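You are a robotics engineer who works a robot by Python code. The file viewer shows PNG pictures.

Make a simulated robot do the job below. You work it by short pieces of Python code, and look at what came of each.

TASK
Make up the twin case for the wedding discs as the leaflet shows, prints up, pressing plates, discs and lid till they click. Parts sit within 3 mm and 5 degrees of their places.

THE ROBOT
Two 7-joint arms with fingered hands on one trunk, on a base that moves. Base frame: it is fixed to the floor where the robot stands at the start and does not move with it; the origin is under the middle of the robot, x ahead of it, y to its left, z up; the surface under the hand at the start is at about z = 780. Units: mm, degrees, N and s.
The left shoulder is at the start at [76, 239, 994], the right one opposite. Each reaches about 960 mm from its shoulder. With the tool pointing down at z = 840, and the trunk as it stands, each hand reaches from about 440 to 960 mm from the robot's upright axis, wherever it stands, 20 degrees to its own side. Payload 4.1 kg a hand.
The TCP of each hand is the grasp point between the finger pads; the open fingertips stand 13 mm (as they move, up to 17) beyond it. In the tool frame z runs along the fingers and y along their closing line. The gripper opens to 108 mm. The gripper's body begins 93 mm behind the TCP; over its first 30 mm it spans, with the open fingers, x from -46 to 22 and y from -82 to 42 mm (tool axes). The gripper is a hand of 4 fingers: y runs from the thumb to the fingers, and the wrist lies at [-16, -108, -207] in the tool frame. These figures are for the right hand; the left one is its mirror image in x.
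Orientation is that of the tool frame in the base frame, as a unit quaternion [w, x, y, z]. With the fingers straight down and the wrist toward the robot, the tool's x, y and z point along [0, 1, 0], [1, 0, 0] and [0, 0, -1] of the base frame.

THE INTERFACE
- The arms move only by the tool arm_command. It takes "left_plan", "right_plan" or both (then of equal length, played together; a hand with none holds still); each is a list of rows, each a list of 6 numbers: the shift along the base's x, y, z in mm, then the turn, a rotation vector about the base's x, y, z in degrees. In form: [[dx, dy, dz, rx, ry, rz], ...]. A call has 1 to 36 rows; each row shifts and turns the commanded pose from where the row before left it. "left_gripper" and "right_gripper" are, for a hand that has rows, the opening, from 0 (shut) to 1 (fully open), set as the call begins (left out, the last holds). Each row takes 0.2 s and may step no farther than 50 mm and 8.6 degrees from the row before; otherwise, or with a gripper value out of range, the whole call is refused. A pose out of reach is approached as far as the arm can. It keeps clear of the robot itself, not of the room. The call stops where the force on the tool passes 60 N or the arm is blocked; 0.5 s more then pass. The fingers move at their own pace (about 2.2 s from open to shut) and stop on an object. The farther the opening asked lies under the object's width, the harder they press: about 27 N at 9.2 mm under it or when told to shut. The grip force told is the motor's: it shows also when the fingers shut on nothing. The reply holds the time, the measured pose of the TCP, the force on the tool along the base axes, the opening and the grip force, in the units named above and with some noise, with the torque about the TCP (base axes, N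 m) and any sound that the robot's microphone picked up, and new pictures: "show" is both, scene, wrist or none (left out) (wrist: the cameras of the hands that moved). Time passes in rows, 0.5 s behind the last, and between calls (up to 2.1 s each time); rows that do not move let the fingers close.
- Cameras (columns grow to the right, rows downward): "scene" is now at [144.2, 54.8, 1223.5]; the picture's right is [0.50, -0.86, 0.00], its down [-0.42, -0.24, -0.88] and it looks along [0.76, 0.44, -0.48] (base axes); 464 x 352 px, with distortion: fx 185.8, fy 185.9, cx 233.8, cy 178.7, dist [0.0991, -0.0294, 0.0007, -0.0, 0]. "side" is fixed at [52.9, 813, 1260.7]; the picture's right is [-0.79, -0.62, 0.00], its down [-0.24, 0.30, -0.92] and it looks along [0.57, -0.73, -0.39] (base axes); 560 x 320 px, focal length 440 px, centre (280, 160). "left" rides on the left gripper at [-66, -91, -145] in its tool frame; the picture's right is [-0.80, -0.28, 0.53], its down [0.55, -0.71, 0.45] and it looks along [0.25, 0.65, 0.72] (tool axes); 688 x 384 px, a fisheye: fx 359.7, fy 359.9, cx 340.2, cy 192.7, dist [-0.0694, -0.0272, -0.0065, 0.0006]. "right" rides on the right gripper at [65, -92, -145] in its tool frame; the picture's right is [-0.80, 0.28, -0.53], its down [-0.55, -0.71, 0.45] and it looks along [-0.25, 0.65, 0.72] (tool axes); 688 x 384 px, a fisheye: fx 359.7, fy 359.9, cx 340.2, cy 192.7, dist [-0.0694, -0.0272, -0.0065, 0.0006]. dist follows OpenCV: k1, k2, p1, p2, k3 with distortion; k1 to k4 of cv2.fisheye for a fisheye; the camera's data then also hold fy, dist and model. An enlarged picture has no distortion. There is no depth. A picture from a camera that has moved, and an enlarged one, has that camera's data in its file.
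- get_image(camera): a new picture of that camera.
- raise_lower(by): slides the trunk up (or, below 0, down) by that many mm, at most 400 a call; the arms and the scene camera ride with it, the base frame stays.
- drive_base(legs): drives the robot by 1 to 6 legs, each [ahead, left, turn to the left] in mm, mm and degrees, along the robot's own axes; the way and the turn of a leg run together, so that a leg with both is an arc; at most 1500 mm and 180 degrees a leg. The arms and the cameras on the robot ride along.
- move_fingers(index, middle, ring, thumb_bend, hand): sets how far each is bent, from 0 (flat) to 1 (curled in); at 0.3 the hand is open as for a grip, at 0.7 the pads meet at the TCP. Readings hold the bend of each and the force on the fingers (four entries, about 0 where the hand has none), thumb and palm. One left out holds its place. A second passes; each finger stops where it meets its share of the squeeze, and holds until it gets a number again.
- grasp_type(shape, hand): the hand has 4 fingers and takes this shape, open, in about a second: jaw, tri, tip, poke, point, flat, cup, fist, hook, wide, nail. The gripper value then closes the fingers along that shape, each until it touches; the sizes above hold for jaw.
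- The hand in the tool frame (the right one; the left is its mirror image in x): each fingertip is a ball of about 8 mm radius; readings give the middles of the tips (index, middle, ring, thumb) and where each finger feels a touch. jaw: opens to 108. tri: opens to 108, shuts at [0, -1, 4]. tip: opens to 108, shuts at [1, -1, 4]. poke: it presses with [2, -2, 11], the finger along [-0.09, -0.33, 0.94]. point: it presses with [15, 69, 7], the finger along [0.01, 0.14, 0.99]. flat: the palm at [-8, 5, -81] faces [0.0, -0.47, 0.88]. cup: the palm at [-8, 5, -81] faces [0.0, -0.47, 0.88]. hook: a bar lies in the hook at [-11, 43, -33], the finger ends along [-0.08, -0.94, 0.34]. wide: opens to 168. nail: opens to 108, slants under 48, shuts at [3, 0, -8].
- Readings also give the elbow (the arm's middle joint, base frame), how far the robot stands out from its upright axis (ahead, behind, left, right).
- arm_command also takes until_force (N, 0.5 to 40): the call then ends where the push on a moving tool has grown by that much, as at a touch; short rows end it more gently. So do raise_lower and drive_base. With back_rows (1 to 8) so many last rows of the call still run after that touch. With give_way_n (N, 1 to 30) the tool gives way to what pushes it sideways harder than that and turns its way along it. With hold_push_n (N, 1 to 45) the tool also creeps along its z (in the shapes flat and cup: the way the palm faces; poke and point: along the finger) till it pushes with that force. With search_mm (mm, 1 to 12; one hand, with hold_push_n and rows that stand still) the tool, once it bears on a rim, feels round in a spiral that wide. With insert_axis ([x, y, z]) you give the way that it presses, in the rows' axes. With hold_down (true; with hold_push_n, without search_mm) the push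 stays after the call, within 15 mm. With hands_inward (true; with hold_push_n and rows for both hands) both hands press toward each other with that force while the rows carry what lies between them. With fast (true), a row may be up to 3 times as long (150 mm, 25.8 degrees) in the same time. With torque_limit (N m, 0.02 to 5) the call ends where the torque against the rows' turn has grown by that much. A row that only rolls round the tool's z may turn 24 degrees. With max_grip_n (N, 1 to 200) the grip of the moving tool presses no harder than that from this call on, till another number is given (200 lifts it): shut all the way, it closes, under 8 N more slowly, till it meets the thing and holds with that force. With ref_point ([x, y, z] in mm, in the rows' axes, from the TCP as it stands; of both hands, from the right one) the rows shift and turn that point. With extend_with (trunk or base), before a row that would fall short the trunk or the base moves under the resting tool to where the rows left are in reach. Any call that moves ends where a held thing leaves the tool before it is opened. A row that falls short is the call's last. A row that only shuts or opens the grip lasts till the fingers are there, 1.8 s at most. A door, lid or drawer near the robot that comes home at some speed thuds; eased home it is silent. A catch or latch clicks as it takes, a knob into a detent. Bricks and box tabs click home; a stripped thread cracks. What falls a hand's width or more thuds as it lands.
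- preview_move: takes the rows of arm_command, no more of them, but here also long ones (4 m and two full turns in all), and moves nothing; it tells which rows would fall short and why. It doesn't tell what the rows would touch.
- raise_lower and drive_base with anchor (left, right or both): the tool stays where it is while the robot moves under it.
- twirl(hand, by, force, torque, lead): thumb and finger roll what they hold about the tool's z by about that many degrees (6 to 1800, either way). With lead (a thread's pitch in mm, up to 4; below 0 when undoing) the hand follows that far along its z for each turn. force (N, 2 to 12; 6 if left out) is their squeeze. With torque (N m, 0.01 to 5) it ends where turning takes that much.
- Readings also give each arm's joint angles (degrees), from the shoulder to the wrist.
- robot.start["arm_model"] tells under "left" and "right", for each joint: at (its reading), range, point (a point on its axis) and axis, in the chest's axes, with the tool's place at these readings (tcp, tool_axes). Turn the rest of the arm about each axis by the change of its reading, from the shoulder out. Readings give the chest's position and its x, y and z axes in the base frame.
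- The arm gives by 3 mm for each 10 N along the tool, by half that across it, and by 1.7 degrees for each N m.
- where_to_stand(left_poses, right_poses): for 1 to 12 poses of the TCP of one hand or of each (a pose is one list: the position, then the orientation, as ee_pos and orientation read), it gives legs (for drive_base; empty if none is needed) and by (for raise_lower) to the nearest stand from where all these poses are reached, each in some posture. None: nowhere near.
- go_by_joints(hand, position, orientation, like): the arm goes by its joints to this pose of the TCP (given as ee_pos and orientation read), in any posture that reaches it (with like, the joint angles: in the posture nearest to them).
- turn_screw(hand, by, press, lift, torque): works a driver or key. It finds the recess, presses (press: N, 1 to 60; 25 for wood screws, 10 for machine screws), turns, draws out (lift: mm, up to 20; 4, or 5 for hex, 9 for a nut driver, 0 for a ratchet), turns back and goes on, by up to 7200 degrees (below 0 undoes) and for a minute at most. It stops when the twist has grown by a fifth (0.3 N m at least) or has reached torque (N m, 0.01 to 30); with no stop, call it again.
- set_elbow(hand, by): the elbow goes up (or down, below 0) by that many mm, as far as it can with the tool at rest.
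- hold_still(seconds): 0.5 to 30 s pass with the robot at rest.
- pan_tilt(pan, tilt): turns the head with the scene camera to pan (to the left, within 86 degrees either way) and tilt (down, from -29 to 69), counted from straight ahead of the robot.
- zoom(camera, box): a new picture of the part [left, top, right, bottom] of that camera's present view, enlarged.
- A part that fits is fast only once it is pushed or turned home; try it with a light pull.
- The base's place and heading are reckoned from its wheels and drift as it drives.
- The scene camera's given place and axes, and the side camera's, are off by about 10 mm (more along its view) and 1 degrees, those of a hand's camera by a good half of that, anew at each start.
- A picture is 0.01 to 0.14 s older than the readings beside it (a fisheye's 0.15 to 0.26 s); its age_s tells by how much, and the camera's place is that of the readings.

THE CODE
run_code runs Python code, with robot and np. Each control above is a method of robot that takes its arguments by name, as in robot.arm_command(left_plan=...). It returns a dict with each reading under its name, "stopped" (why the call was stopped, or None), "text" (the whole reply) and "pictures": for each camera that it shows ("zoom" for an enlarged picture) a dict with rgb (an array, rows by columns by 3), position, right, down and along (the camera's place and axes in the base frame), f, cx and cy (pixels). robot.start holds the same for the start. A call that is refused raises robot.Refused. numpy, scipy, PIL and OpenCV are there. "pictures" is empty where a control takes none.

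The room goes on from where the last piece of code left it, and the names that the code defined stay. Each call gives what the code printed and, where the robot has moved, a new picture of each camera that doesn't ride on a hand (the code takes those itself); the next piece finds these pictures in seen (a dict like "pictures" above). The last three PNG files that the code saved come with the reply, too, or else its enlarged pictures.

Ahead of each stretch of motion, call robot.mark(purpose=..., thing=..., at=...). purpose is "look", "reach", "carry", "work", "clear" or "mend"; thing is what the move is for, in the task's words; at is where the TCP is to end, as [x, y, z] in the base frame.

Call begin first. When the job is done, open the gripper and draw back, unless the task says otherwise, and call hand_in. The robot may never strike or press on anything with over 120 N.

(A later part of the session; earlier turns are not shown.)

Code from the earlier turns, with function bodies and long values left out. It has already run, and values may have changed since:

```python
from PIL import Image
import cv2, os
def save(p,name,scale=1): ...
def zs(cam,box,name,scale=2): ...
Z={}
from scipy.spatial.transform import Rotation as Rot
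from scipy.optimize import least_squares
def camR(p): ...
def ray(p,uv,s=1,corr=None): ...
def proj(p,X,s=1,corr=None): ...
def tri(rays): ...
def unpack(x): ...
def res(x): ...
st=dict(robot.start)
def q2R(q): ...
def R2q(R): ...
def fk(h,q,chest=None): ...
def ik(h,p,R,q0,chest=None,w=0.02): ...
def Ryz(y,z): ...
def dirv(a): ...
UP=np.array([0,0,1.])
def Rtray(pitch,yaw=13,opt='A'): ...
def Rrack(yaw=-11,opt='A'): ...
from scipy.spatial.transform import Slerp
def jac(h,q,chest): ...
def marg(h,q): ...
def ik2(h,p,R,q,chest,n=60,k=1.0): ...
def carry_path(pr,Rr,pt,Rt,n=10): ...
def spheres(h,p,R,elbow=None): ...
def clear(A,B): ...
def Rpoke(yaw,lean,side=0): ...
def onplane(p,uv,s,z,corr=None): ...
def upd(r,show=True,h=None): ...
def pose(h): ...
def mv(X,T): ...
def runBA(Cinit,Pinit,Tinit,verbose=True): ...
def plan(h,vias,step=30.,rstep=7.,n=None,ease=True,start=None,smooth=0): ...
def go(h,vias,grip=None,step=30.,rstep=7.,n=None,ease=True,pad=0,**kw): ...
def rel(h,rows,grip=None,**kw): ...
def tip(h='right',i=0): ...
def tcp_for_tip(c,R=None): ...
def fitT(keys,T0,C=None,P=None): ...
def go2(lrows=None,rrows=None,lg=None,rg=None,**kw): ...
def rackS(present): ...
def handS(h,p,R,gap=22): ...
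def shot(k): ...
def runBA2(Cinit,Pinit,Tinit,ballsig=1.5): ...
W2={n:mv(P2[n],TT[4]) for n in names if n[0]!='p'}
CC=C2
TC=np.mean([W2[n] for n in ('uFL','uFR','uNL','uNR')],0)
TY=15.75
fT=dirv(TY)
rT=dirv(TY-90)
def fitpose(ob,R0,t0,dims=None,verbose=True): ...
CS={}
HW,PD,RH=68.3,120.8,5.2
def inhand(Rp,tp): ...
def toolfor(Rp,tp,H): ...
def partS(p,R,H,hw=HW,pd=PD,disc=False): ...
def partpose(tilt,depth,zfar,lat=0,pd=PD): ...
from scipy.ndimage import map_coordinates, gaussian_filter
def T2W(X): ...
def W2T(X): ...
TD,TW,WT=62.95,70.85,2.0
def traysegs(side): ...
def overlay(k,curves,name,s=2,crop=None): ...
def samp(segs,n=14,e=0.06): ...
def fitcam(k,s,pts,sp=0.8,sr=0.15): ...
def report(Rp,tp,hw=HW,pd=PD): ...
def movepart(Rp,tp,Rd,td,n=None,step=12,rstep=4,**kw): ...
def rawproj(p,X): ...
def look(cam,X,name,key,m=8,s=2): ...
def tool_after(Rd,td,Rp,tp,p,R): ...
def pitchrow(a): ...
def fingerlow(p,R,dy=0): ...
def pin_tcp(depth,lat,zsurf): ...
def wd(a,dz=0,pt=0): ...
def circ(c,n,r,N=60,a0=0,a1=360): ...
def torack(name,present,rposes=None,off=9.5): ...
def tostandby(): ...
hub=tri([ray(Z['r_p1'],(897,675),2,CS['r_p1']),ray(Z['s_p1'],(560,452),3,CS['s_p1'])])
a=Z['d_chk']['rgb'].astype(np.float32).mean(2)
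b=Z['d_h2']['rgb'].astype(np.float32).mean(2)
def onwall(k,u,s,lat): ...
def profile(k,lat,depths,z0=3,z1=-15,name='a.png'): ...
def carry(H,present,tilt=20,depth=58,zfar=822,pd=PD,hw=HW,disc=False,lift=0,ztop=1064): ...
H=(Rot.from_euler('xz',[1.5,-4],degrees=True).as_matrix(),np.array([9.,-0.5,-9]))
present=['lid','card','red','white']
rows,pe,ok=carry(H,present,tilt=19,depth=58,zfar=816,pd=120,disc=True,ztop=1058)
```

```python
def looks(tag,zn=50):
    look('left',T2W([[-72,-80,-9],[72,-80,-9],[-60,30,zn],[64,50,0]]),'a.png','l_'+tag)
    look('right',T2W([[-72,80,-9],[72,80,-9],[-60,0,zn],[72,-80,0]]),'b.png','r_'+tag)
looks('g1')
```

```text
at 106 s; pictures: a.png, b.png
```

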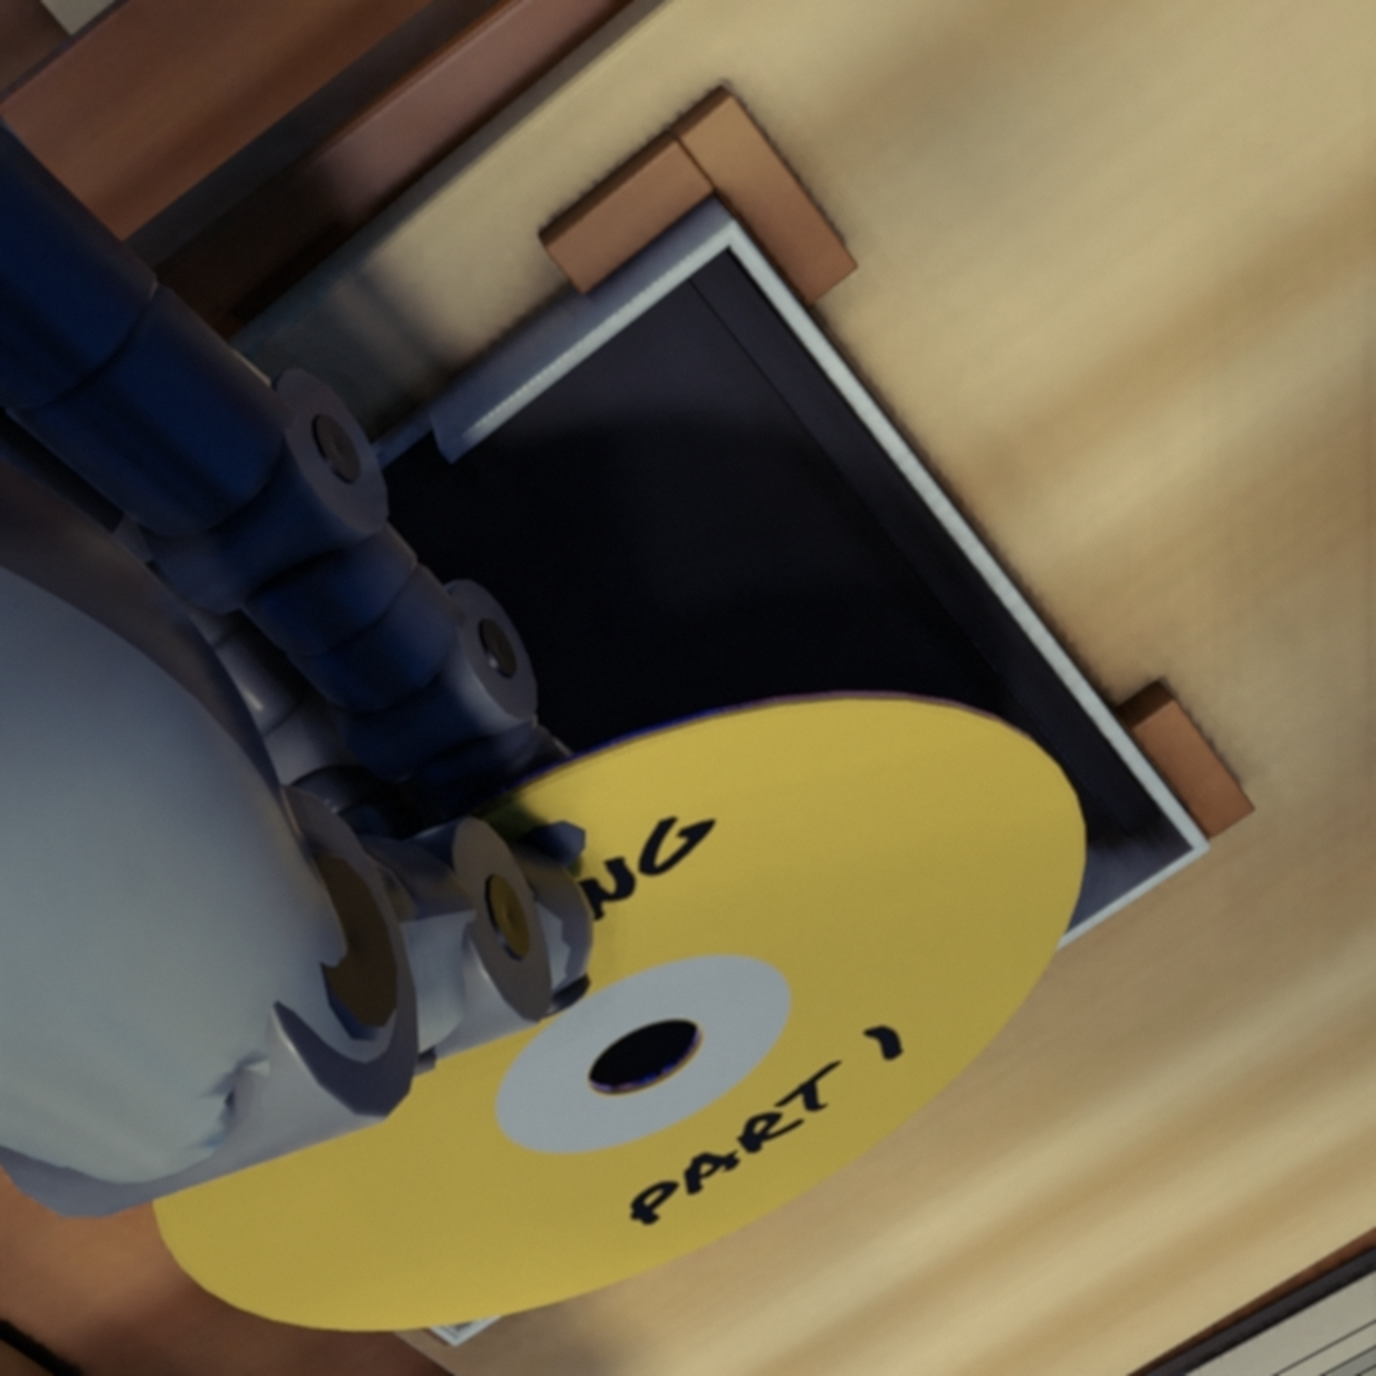

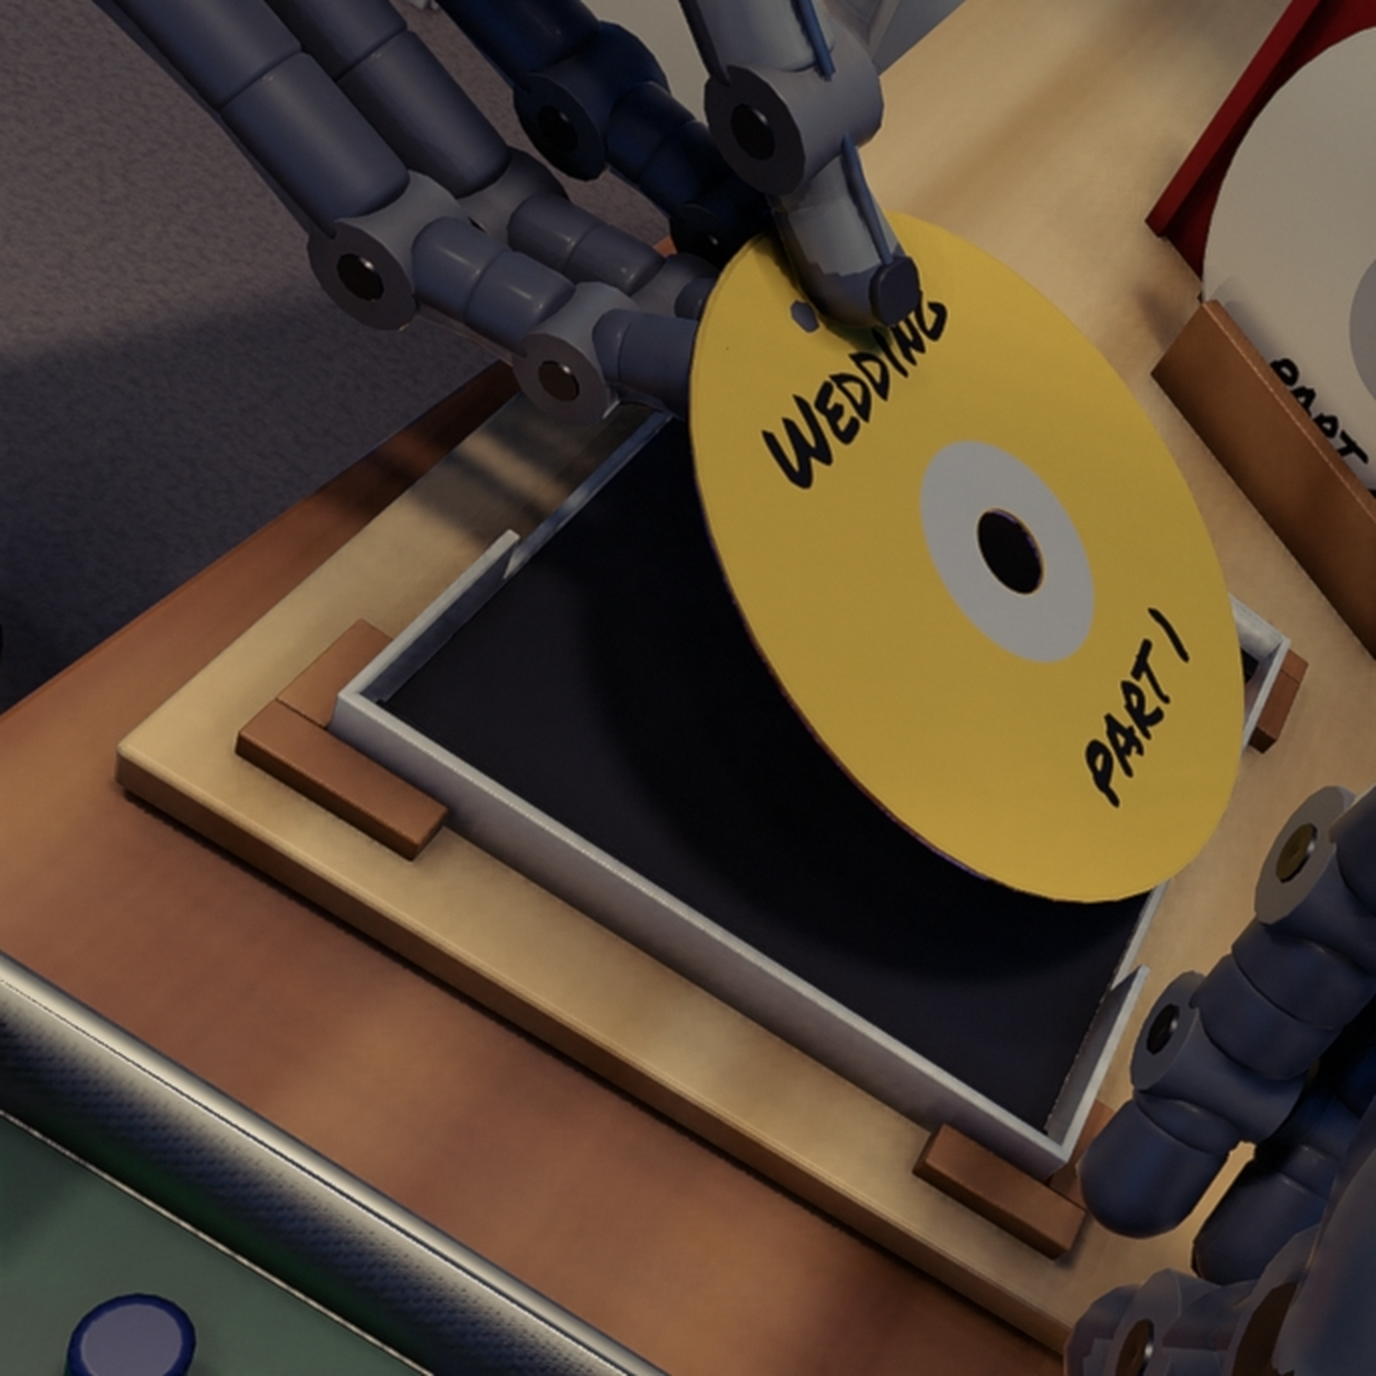

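```python
def settray(d,l):
    for n,a,b in (('uFL',1,-1),('uFR',1,1),('uNL',-1,-1),('uNR',-1,1)): W2[n]=T2W([d+a*TD,l+b*TW,0])
settray(-0.3,-0.1)
def edgepts(k,X,Xo,w,pol=None):
    """search along the image normal (toward Xo) for the strongest colour edge near the projection of X"""
    p=Z[k]; cc=CS.get(k,CC[k[0]]); u=proj(p,X,1,cc); 
    tng=proj(p,Xo,1,cc)-u; tng/=np.linalg.norm(tng,axis=1,keepdims=True); n=np.c_[tng[:,1],-tng[:,0]]
    s=np.arange(-w,w+.01,0.25); g=u[:,None]+s[None,:,None]*n[:,None]-0.5
    im=gaussian_filter(p['rgb'].astype(float),(0.7,0.7,0))
    v=np.stack([map_coordinates(im[...,c],[g[...,1],g[...,0]],order=1,mode='nearest') for c in range(3)],-1)
    dv=np.linalg.norm(np.gradient(v,axis=1),axis=2)*4; i=dv.argmax(1); m=dv.max(1)
    ok=(m>5)&(i>0)&(i<len(s)-1)&(u[:,0]>3)&(u[:,1]>3)&(u[:,0]<im.shape[1]-3)&(u[:,1]<im.shape[0]-3)
    return u+s[i][:,None]*n,n,ok
def fitdisc(keys,c,nrm,rr=19.,free_r=False):
    for w in (14,8,4,3):
        Eo=[]
        for k in keys:
            for ri,(r_,N) in enumerate(((60,120),(rr,60))):
                X=circ(c,nrm,r_,N); e,n,ok=edgepts(k,X,circ(c,nrm,r_,N,1,361),w); Eo.append((k,ri,N,e,n,ok))
        def f(x):
            nn=Rot.from_rotvec(np.radians(x[3]*fT+x[4]*rT)).apply(nrm); out=[]
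            for k,ri,N,e,n,ok in Eo:
                u=proj(Z[k],circ(c+x[:3],nn,60 if ri==0 else rr+x[5],N),1,CS.get(k,CC[k[0]])); out.append(((u-e)*n).sum(1)[ok])
            return np.concatenate(out+[[x[5]*(0.01 if free_r else 100)]])
        s=least_squares(f,np.zeros(6),loss='cauchy',f_scale=max(w/5,0.6)); x=s.x
        c=c+x[:3]; nrm=Rot.from_rotvec(np.radians(x[3]*fT+x[4]*rT)).apply(nrm); rr+=x[5]
    print('centre',np.round(W2T(c),2).tolist(),'tilt',round(np.degrees(np.arcsin(nrm@fT)),1),'roll',round(np.degrees(np.arcsin(nrm@rT)),1),'ring',round(rr,2),'med',np.median(np.abs(s.fun)).round(2))
    return c,nrm
fitcam('l_g1',2,dict(uNL=(738,222),uFL=(1211,848),uFR=(457,1347)),sp=1.2)
fitcam('r_g1',2,dict(uNR=(338,695),uFR=(1065,1161),uFL=(1291,641),bNR=(116,749)))
c0=tri([ray(Z['l_g1'],(646,1056),2,CS['l_g1']),ray(Z['r_g1'],(1011,551),2,CS['r_g1'])]); print(W2T(c0))
p,R=pose('left'); n0=-(R@H[0])[:,1]
dc,dn=fitdisc(['l_g1','r_g1'],c0,n0,free_r=True)
overlay('l_g1',[(circ(dc,dn,60,120),'red'),(circ(dc,dn,7.5,24),'red')],'a.png'); overlay('r_g1',[(circ(dc,dn,60,120),'red'),(circ(dc,dn,7.5,24),'red')],'b.png')
print(R.T@(dc-p),R.T@dn)
```

```text
l_g1 cam [0.26, -1.74, -0.49, 0.06, 0.2, -0.04] res [[-1, 0], [0, 1], [0, 0]]
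r_g1 cam [-0.12, 0.03, -0.58, -0.01, -0.09, -0.0] res [[-1, 0], [1, 1], [-1, 0], [2, -5]]
[ 1.9 -2.  32.4]
centre [1.96, -1.95, 32.48] tilt 17.7 roll -1.0 ring 19.35 med 0.52
[ 7.7 -3.7 51.4] [-0.1 -1.  -0. ]
at 106 s; pictures: a.png, b.png
```

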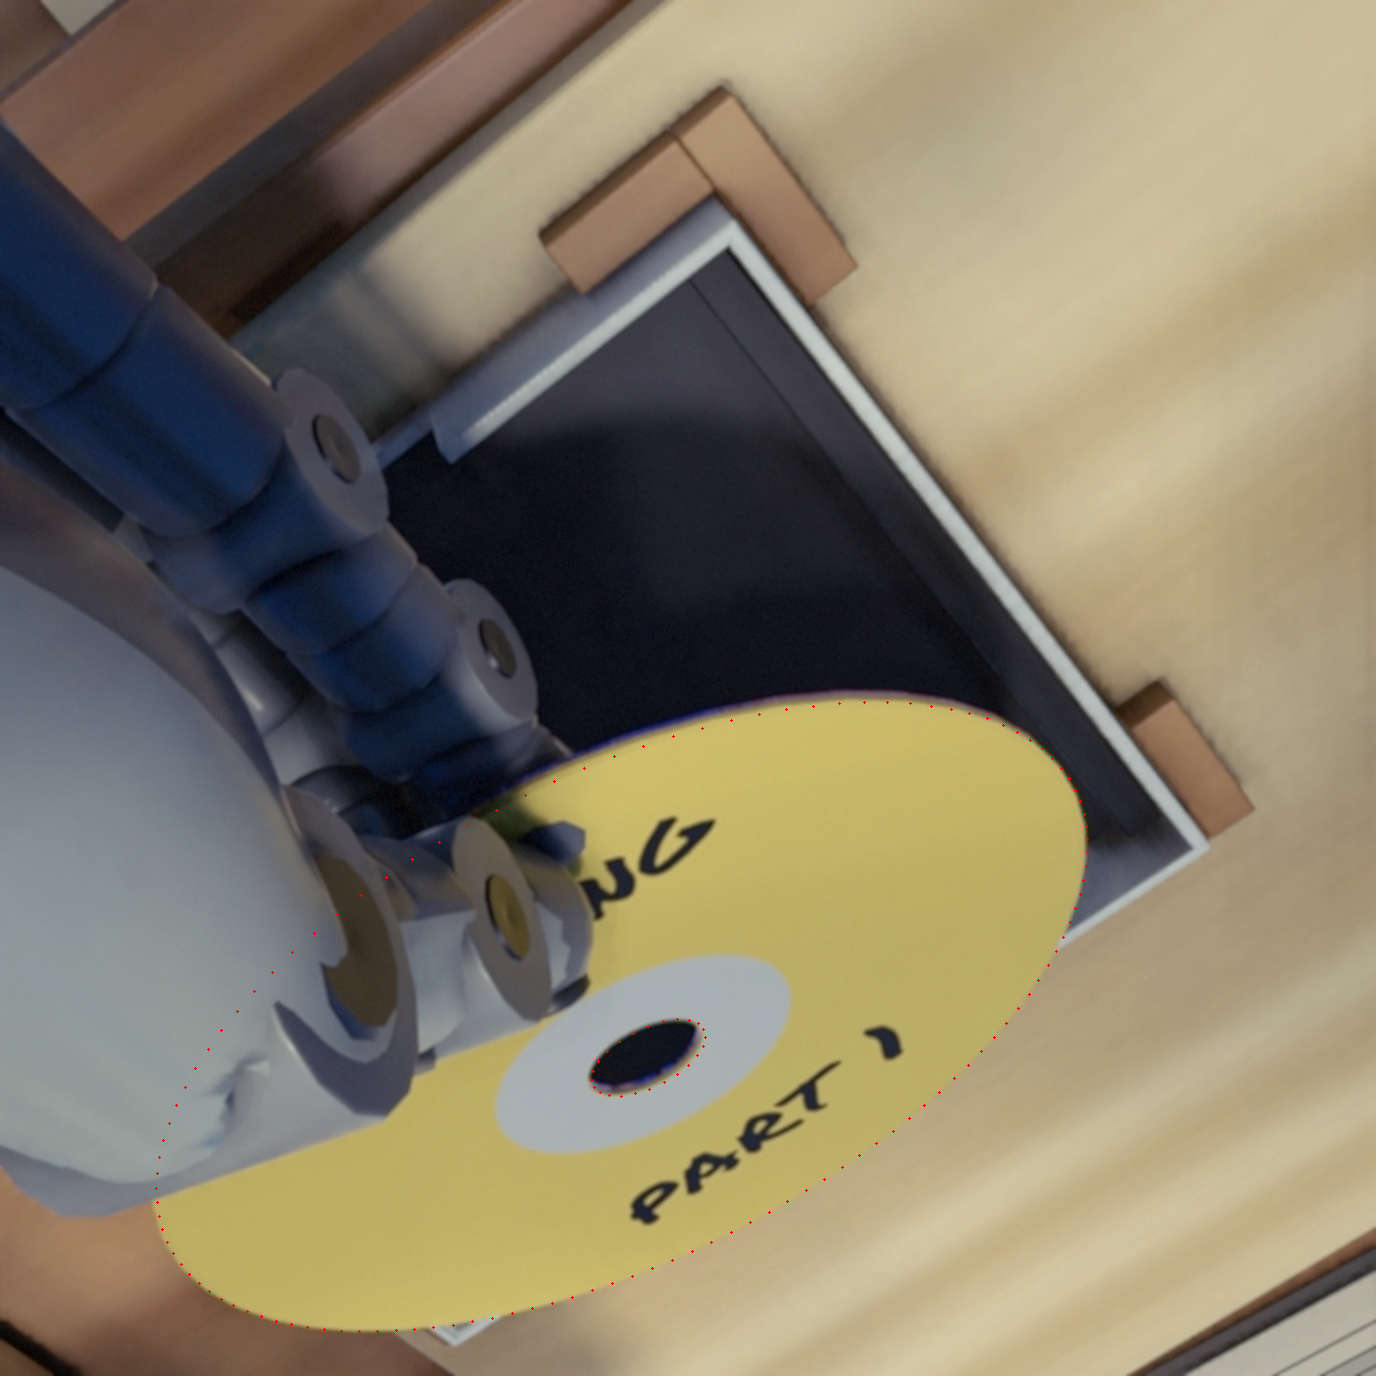

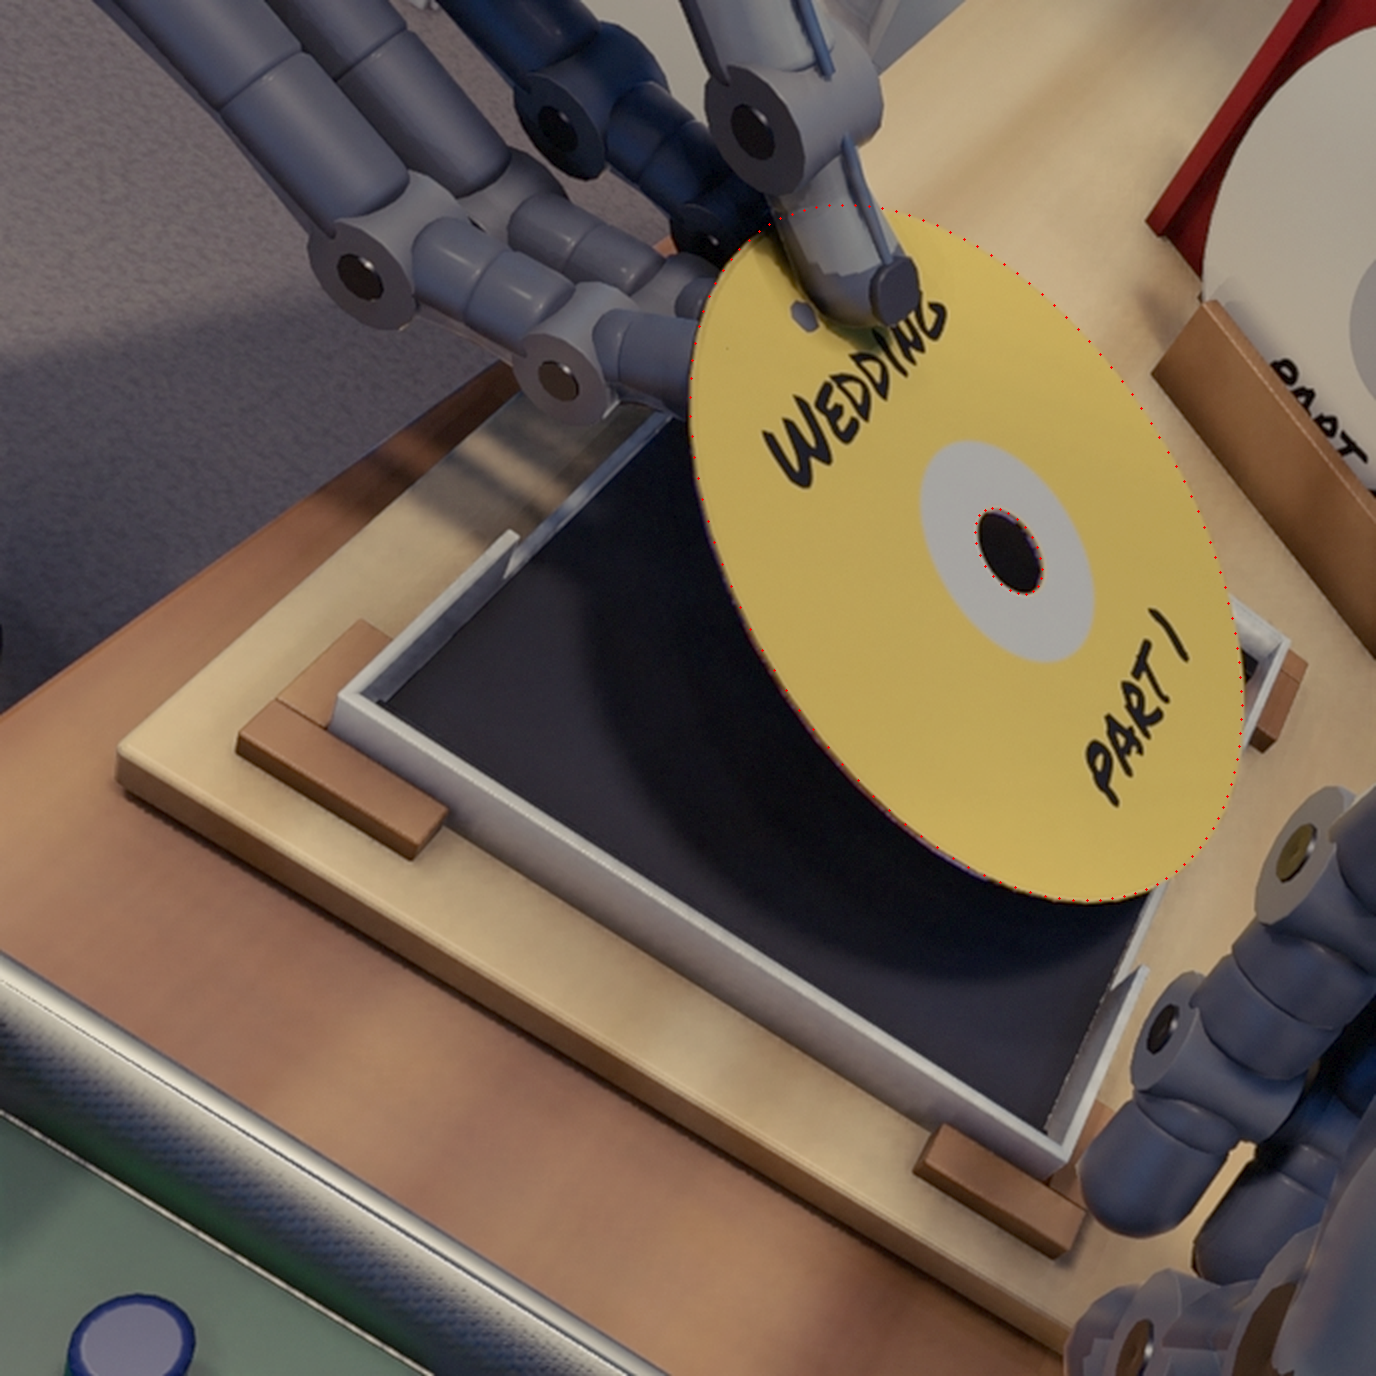

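```python
print(W2T(dc),dn, pose('left'))
print({k:W2T(v) for k,v in W2.items()})
print(CC)
```

```text
[ 2.  -1.9 32.5] [0.3 0.1 1. ] (array([500.5, 104.1, 853.1]), array([[ 0.3, -0.4,  0.9],
       [-1. , -0. ,  0.3],
       [-0.1, -0.9, -0.3]]))
{'bFL': array([ 186.4, -372.2,  -15.2]), 'bFR': array([187. ,  86.8, -14.9]), 'bNL': array([ -83. , -371.7,  -14.9]), 'bNR': array([-82.6,  87. , -15. ]), 'cFT': array([ 115. , -183.6,  104.9]), 'cFT_': array([ 112.9, -178.9,  104.9]), 'cNB': array([  -9.8, -236.9,  -14.7]), 'cNT': array([  -9.1, -238.6,  104.9]), 'cNT_': array([ -11.9, -233.6,  105.6]), 'kFL': array([ 71.3, -80. ,  -8.9]), 'kFR': array([70.9, 78.5, -8.3]), 'kFTb': array([ 114.4, -222.8,  105.6]), 'kFTb_': array([ 113.3, -222.7,  106.3]), 'kFTf': array([ 112. , -218.3,  106.6]), 'kNBf': array([ -12.5, -274. ,  -14.8]), 'kNL': array([-71.5, -79.8,  -8.9]), 'kNR': array([-71.3,  78.6,  -8.9]), 'kNTb': array([ -10.4, -278.2,  105.9]), 'kNTb_': array([ -11.3, -278.2,  107.8]), 'kNTf': array([ -11.7, -273.9,  105. ]), 'lFT': array([ 118.5, -302.8,  110.9]), 'lFTt': array([ 120.4, -308.2,  111.1]), 'lFTt_': array([ 118.6, -304.9,  111.5]), 'lNB': array([ -14.4, -362.2,  -14.8]), 'lNT': array([ -14.3, -360.8,  110.4]), 'lNT_': array([ -17.1, -358.4,  112.1]), 'lNTt': array([ -12.5, -366.7,  112.1]), 'lNTt_': array([ -14. , -364.2,  112.8]), 'rFTb': array([ 114.4, -141.2,  105.9]), 'rFTb_': array([ 113.6, -140.5,  106.1]), 'rFTf': array([ 113.8, -137.5,  105.7]), 'rFTf_': array([ 111.5, -136. ,  106. ]), 'rNBf': array([ -12.4, -191.8,  -14.6]), 'rNTb': array([ -10.2, -196.7,  106.1]), 'rNTb_': array([ -11.8, -196.1,  106.5]), 'rNTf': array([ -12.2, -192. ,  105.8]), 'rNTf_': array([ -13.8, -191.3,  105.9]), 'tFL': array([ 62.5, -71.4,   0.1]), 'tFR': array([62.6, 70.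 ,  0.2]), 'tNL': array([-63. , -71.5,   0.1]), 'tNR': array([-62.8,  70. ,   0.3]), 'uFL': array([ 62.6, -70.9,   0. ]), 'uFR': array([62.6, 70.8,  0. ]), 'uNL': array([-63.2, -70.9,   0. ]), 'uNR': array([-63.3,  70.8,   0. ]), 'wh': array([  51.7, -127.9,   44.6]), 'wh_': array([  49.9, -126. ,   44.9])}
{'r': array([ 3. ,  0.3, -8.2,  0.4, -0.8,  0.1]), 'l': array([-2. ,  0.2,  5.3,  0.3,  0.1,  0.7]), 's': array([ 2.3, -3.4, -4.5, -0.5,  1.3,  0.2]), 'd': array([ 1.1, -0.8,  5.6,  0.1, -0.1, -0.8])}
at 106 s; pictures: none, as the robot has not moved
```

```python
looks('g2',zn=55)
st.update({k:v for k,v in robot.hold_still(seconds=0.5).items() if k!='pictures'}) if False else None
CS['l_g2']=CS['l_g1']; CS['r_g2']=CS['r_g1']
overlay('l_g2',[(circ(dc,dn,60),'red'),(circ(dc,dn,7.5,20),'red')],'a.png')
overlay('r_g2',[(circ(dc,dn,60),'red'),(circ(dc,dn,7.5,20),'red')],'b.png')
```

```text
at 106 s; pictures: a.png, b.png
```

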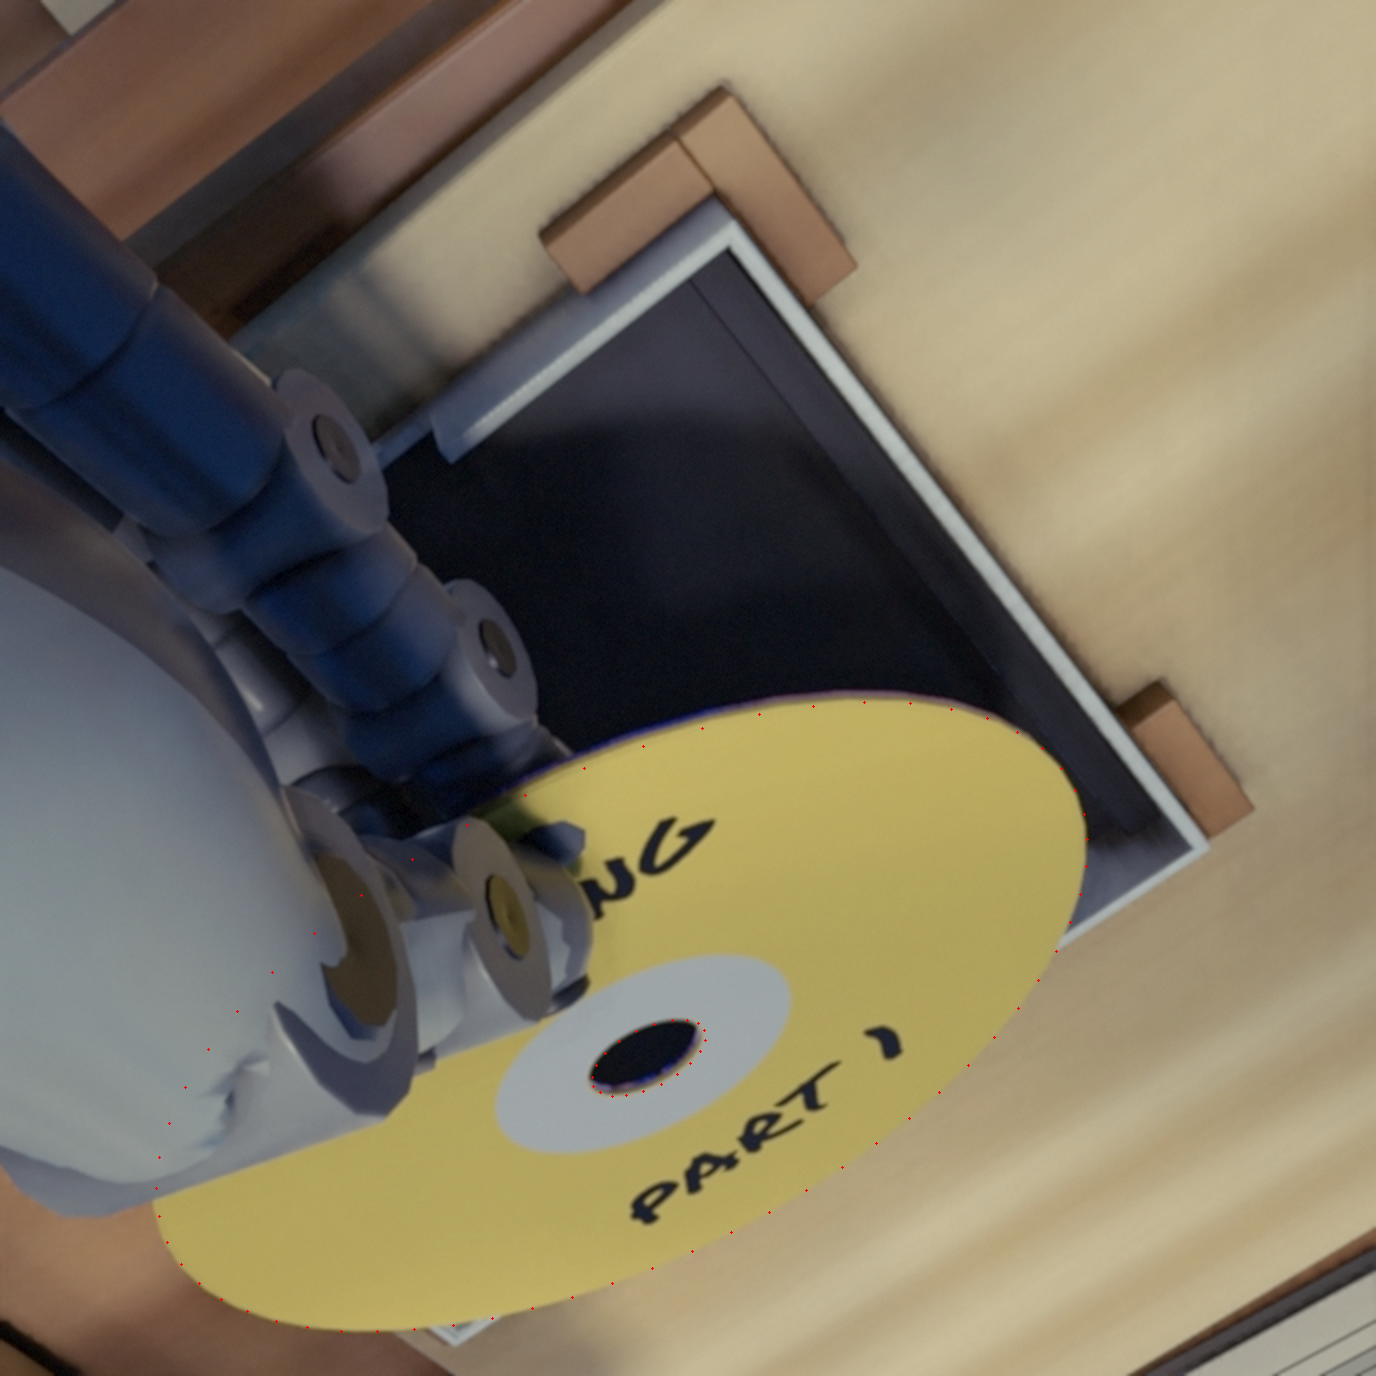

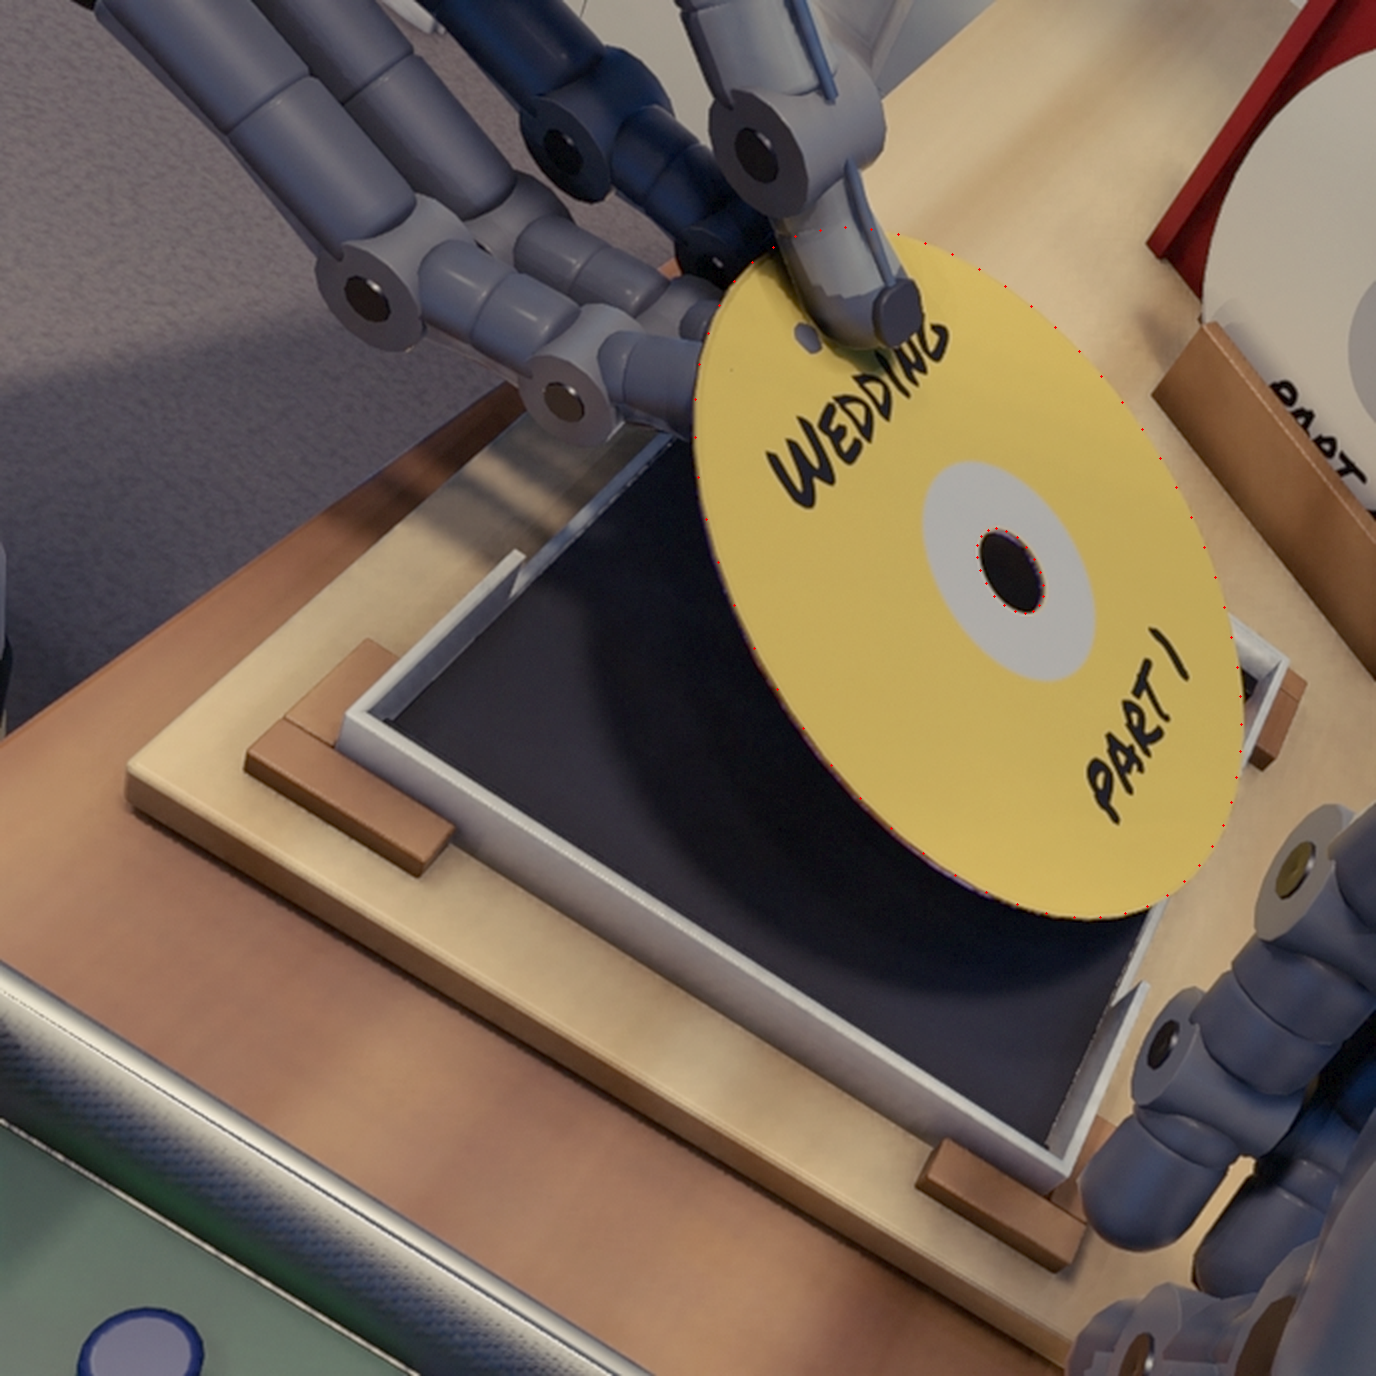

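```python
def discframe(c,n):
    """part frame of a disc: columns like Rtray (x lateral, y ?, z depth), origin at near rim"""
    n=n/np.linalg.norm(n); z=fT-n*(fT@n); z/=np.linalg.norm(z); R0=Rtray(0,TY)
    y=n*np.sign(R0[2,1]); x=np.cross(y,z); return np.column_stack([x,y,z]),c-60*z
Rp,tp=discframe(dc,dn); print(Rp,Rtray(17.7,TY),W2T(tp))
p,R=pose('left')
for tilt in (16,18,20,22):
    Rd,td=partpose(tilt,59.2,TC[2]-9.4,lat=-0.15,pd=120)
    pe,Re=tool_after(Rd,td,Rp,tp,p,R); S=handS('left',pe,Re,0); T=W2T(S[:,:3]); low=np.argsort(T[:,2]-S[:,3])[:4]
    print(tilt,pe,np.degrees(np.arcsin(-Re[2,2])).round(1),[(np.round(T[i]).tolist(),round(T[i,2]-S[i,3],1)) for i in low])
```

```text
[[ 0.3 -0.3  0.9]
 [-1.  -0.1  0.3]
 [ 0.  -1.  -0.3]] [[ 0.3 -0.3  0.9]
 [-1.  -0.1  0.3]
 [-0.  -1.  -0.3]] [-55.2  -2.3  50.7]
16 [500.2 101.9 826.4] 18.7 [([-80.0, 1.0, 4.0], np.float64(-19.6)), ([-95.0, 1.0, 8.0], np.float64(-16.4)), ([-109.0, 1.0, 11.0], np.float64(-13.2)), ([-124.0, 1.0, 14.0], np.float64(-9.9))]
18 [501.3 102.2 830.1] 20.7 [([-79.0, 1.0, 9.0], np.float64(-14.8)), ([-94.0, 1.0, 13.0], np.float64(-11.0)), ([-109.0, 1.0, 17.0], np.float64(-7.3)), ([-123.0, 1.0, 20.0], np.float64(-3.5))]
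20 [502.5 102.5 833.8] 22.7 [([-79.0, 1.0, 14.0], np.float64(-9.9)), ([-93.0, 1.0, 18.0], np.float64(-5.7)), ([-108.0, 1.0, 23.0], np.float64(-1.4)), ([-122.0, 1.0, 27.0], np.float64(2.8))]
22 [503.8 102.9 837.5] 24.7 [([-78.0, 1.0, 19.0], np.float64(-5.1)), ([-92.0, 1.0, 24.0], np.float64(-0.4)), ([-106.0, 1.0, 28.0], np.float64(4.4)), ([-121.0, 1.0, 33.0], np.float64(9.1))]
at 106 s; pictures: none, as the robot has not moved
```

```python
p,R=pose('left'); print(st['left_fingertips'])
def hit(k,uv,xt):
    o,d=ray(Z[k],uv,2,CS[k]); n=R[:,0]; s=((p+xt*n-o)@n)/(d@n); return R.T@(o+s*d-p)
kn=[hit('r_g2',(565,403),37),hit('r_g2',(368,297),37),hit('l_g2',(497,645),-18),hit('l_g2',(337,447),-18)]
print(np.round(kn,1))
for tilt in (16,18,20):
    Rd,td=partpose(tilt,59.2,TC[2]-9.4,lat=-0.15,pd=120)
    pe,Re=tool_after(Rd,td,Rp,tp,p,R); print(tilt,[W2T(pe+Re@k).round(1).tolist() for k in kn],[W2T(pe+Re@k).round(1).tolist() for k in np.array(st['left_fingertips'])])
```

```text
[[-8.2, 5.1, 5.3], [9.7, 5.5, 3.0], [28.3, 3.0, -1.3], [-1.0, -6.7, 3.8]]
[[ 37.   18.  -10.6]
 [ 37.   35.2 -37.1]
 [-18.    9.9 -15.6]
 [-18.   23.6 -35.7]]
16 [[-64.6, 27.9, 4.0], [-95.2, 26.8, -3.7], [-65.8, -26.1, 18.0], [-89.2, -27.0, 11.5]] [[-44.6, -16.2, 15.0], [-47.2, 1.7, 13.8], [-50.8, 20.5, 15.9], [-42.4, -7.9, 26.0]]
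18 [[-64.1, 27.9, 8.3], [-94.9, 26.8, 1.7], [-64.8, -26.1, 22.4], [-88.4, -27.0, 16.7]] [[-43.7, -16.2, 18.6], [-46.4, 1.7, 17.5], [-49.9, 20.5, 19.8], [-41.1, -7.9, 29.5]]
20 [[-63.4, 27.9, 12.6], [-94.4, 26.8, 7.0], [-63.6, -26.1, 26.7], [-87.4, -27.0, 21.8]] [[-42.7, -16.2, 22.2], [-45.4, 1.7, 21.2], [-48.8, 20.5, 23.6], [-39.7, -7.9, 33.0]]
at 106 s; pictures: none, as the robot has not moved
```

```python
Rd,td=partpose(18,59.2,TC[2]-10.1,lat=-0.15,pd=120)
p,R=pose('left'); pe,Re=tool_after(Rd,td,Rp,tp,p,R)
robot.mark(purpose='carry',thing='gold disc',at=pe.tolist())
Hd=(R.T@Rp,R.T@(tp-p))
r=go('left',[(pe,Re)],step=6,pad=2); print(pe)
```

```text
t 107.9 stopped: None
  left [500.4, 102.1, 828.6] F [0.4, -0.2, -0.7] gap 0.0 grip 18.2 ff [10.0, 3.5, 1.4, 0.1, 14.9, 0.0] q [128, 33, -116, 124, -99, 63, 127]
  > left joints allow a turn about the tool's z of: [70.0, -60.0]
[501.3 102.2 829.4]
at 108 s; pictures: scene, side
```

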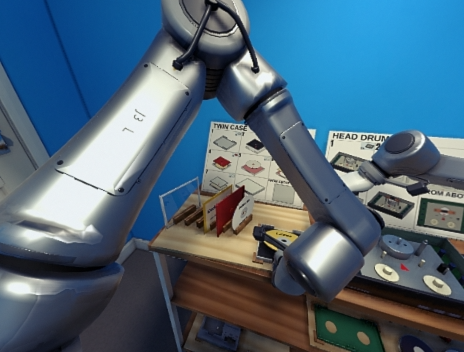

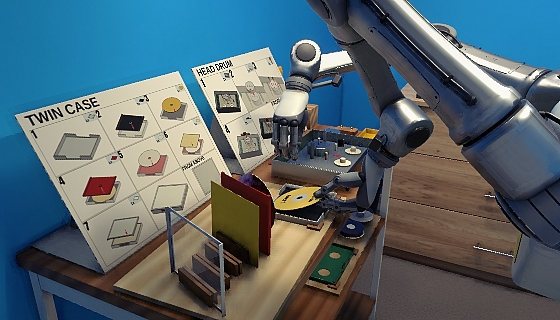

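```python
looks('g3',zn=32)
```

```text
at 108 s; pictures: a.png, b.png
```

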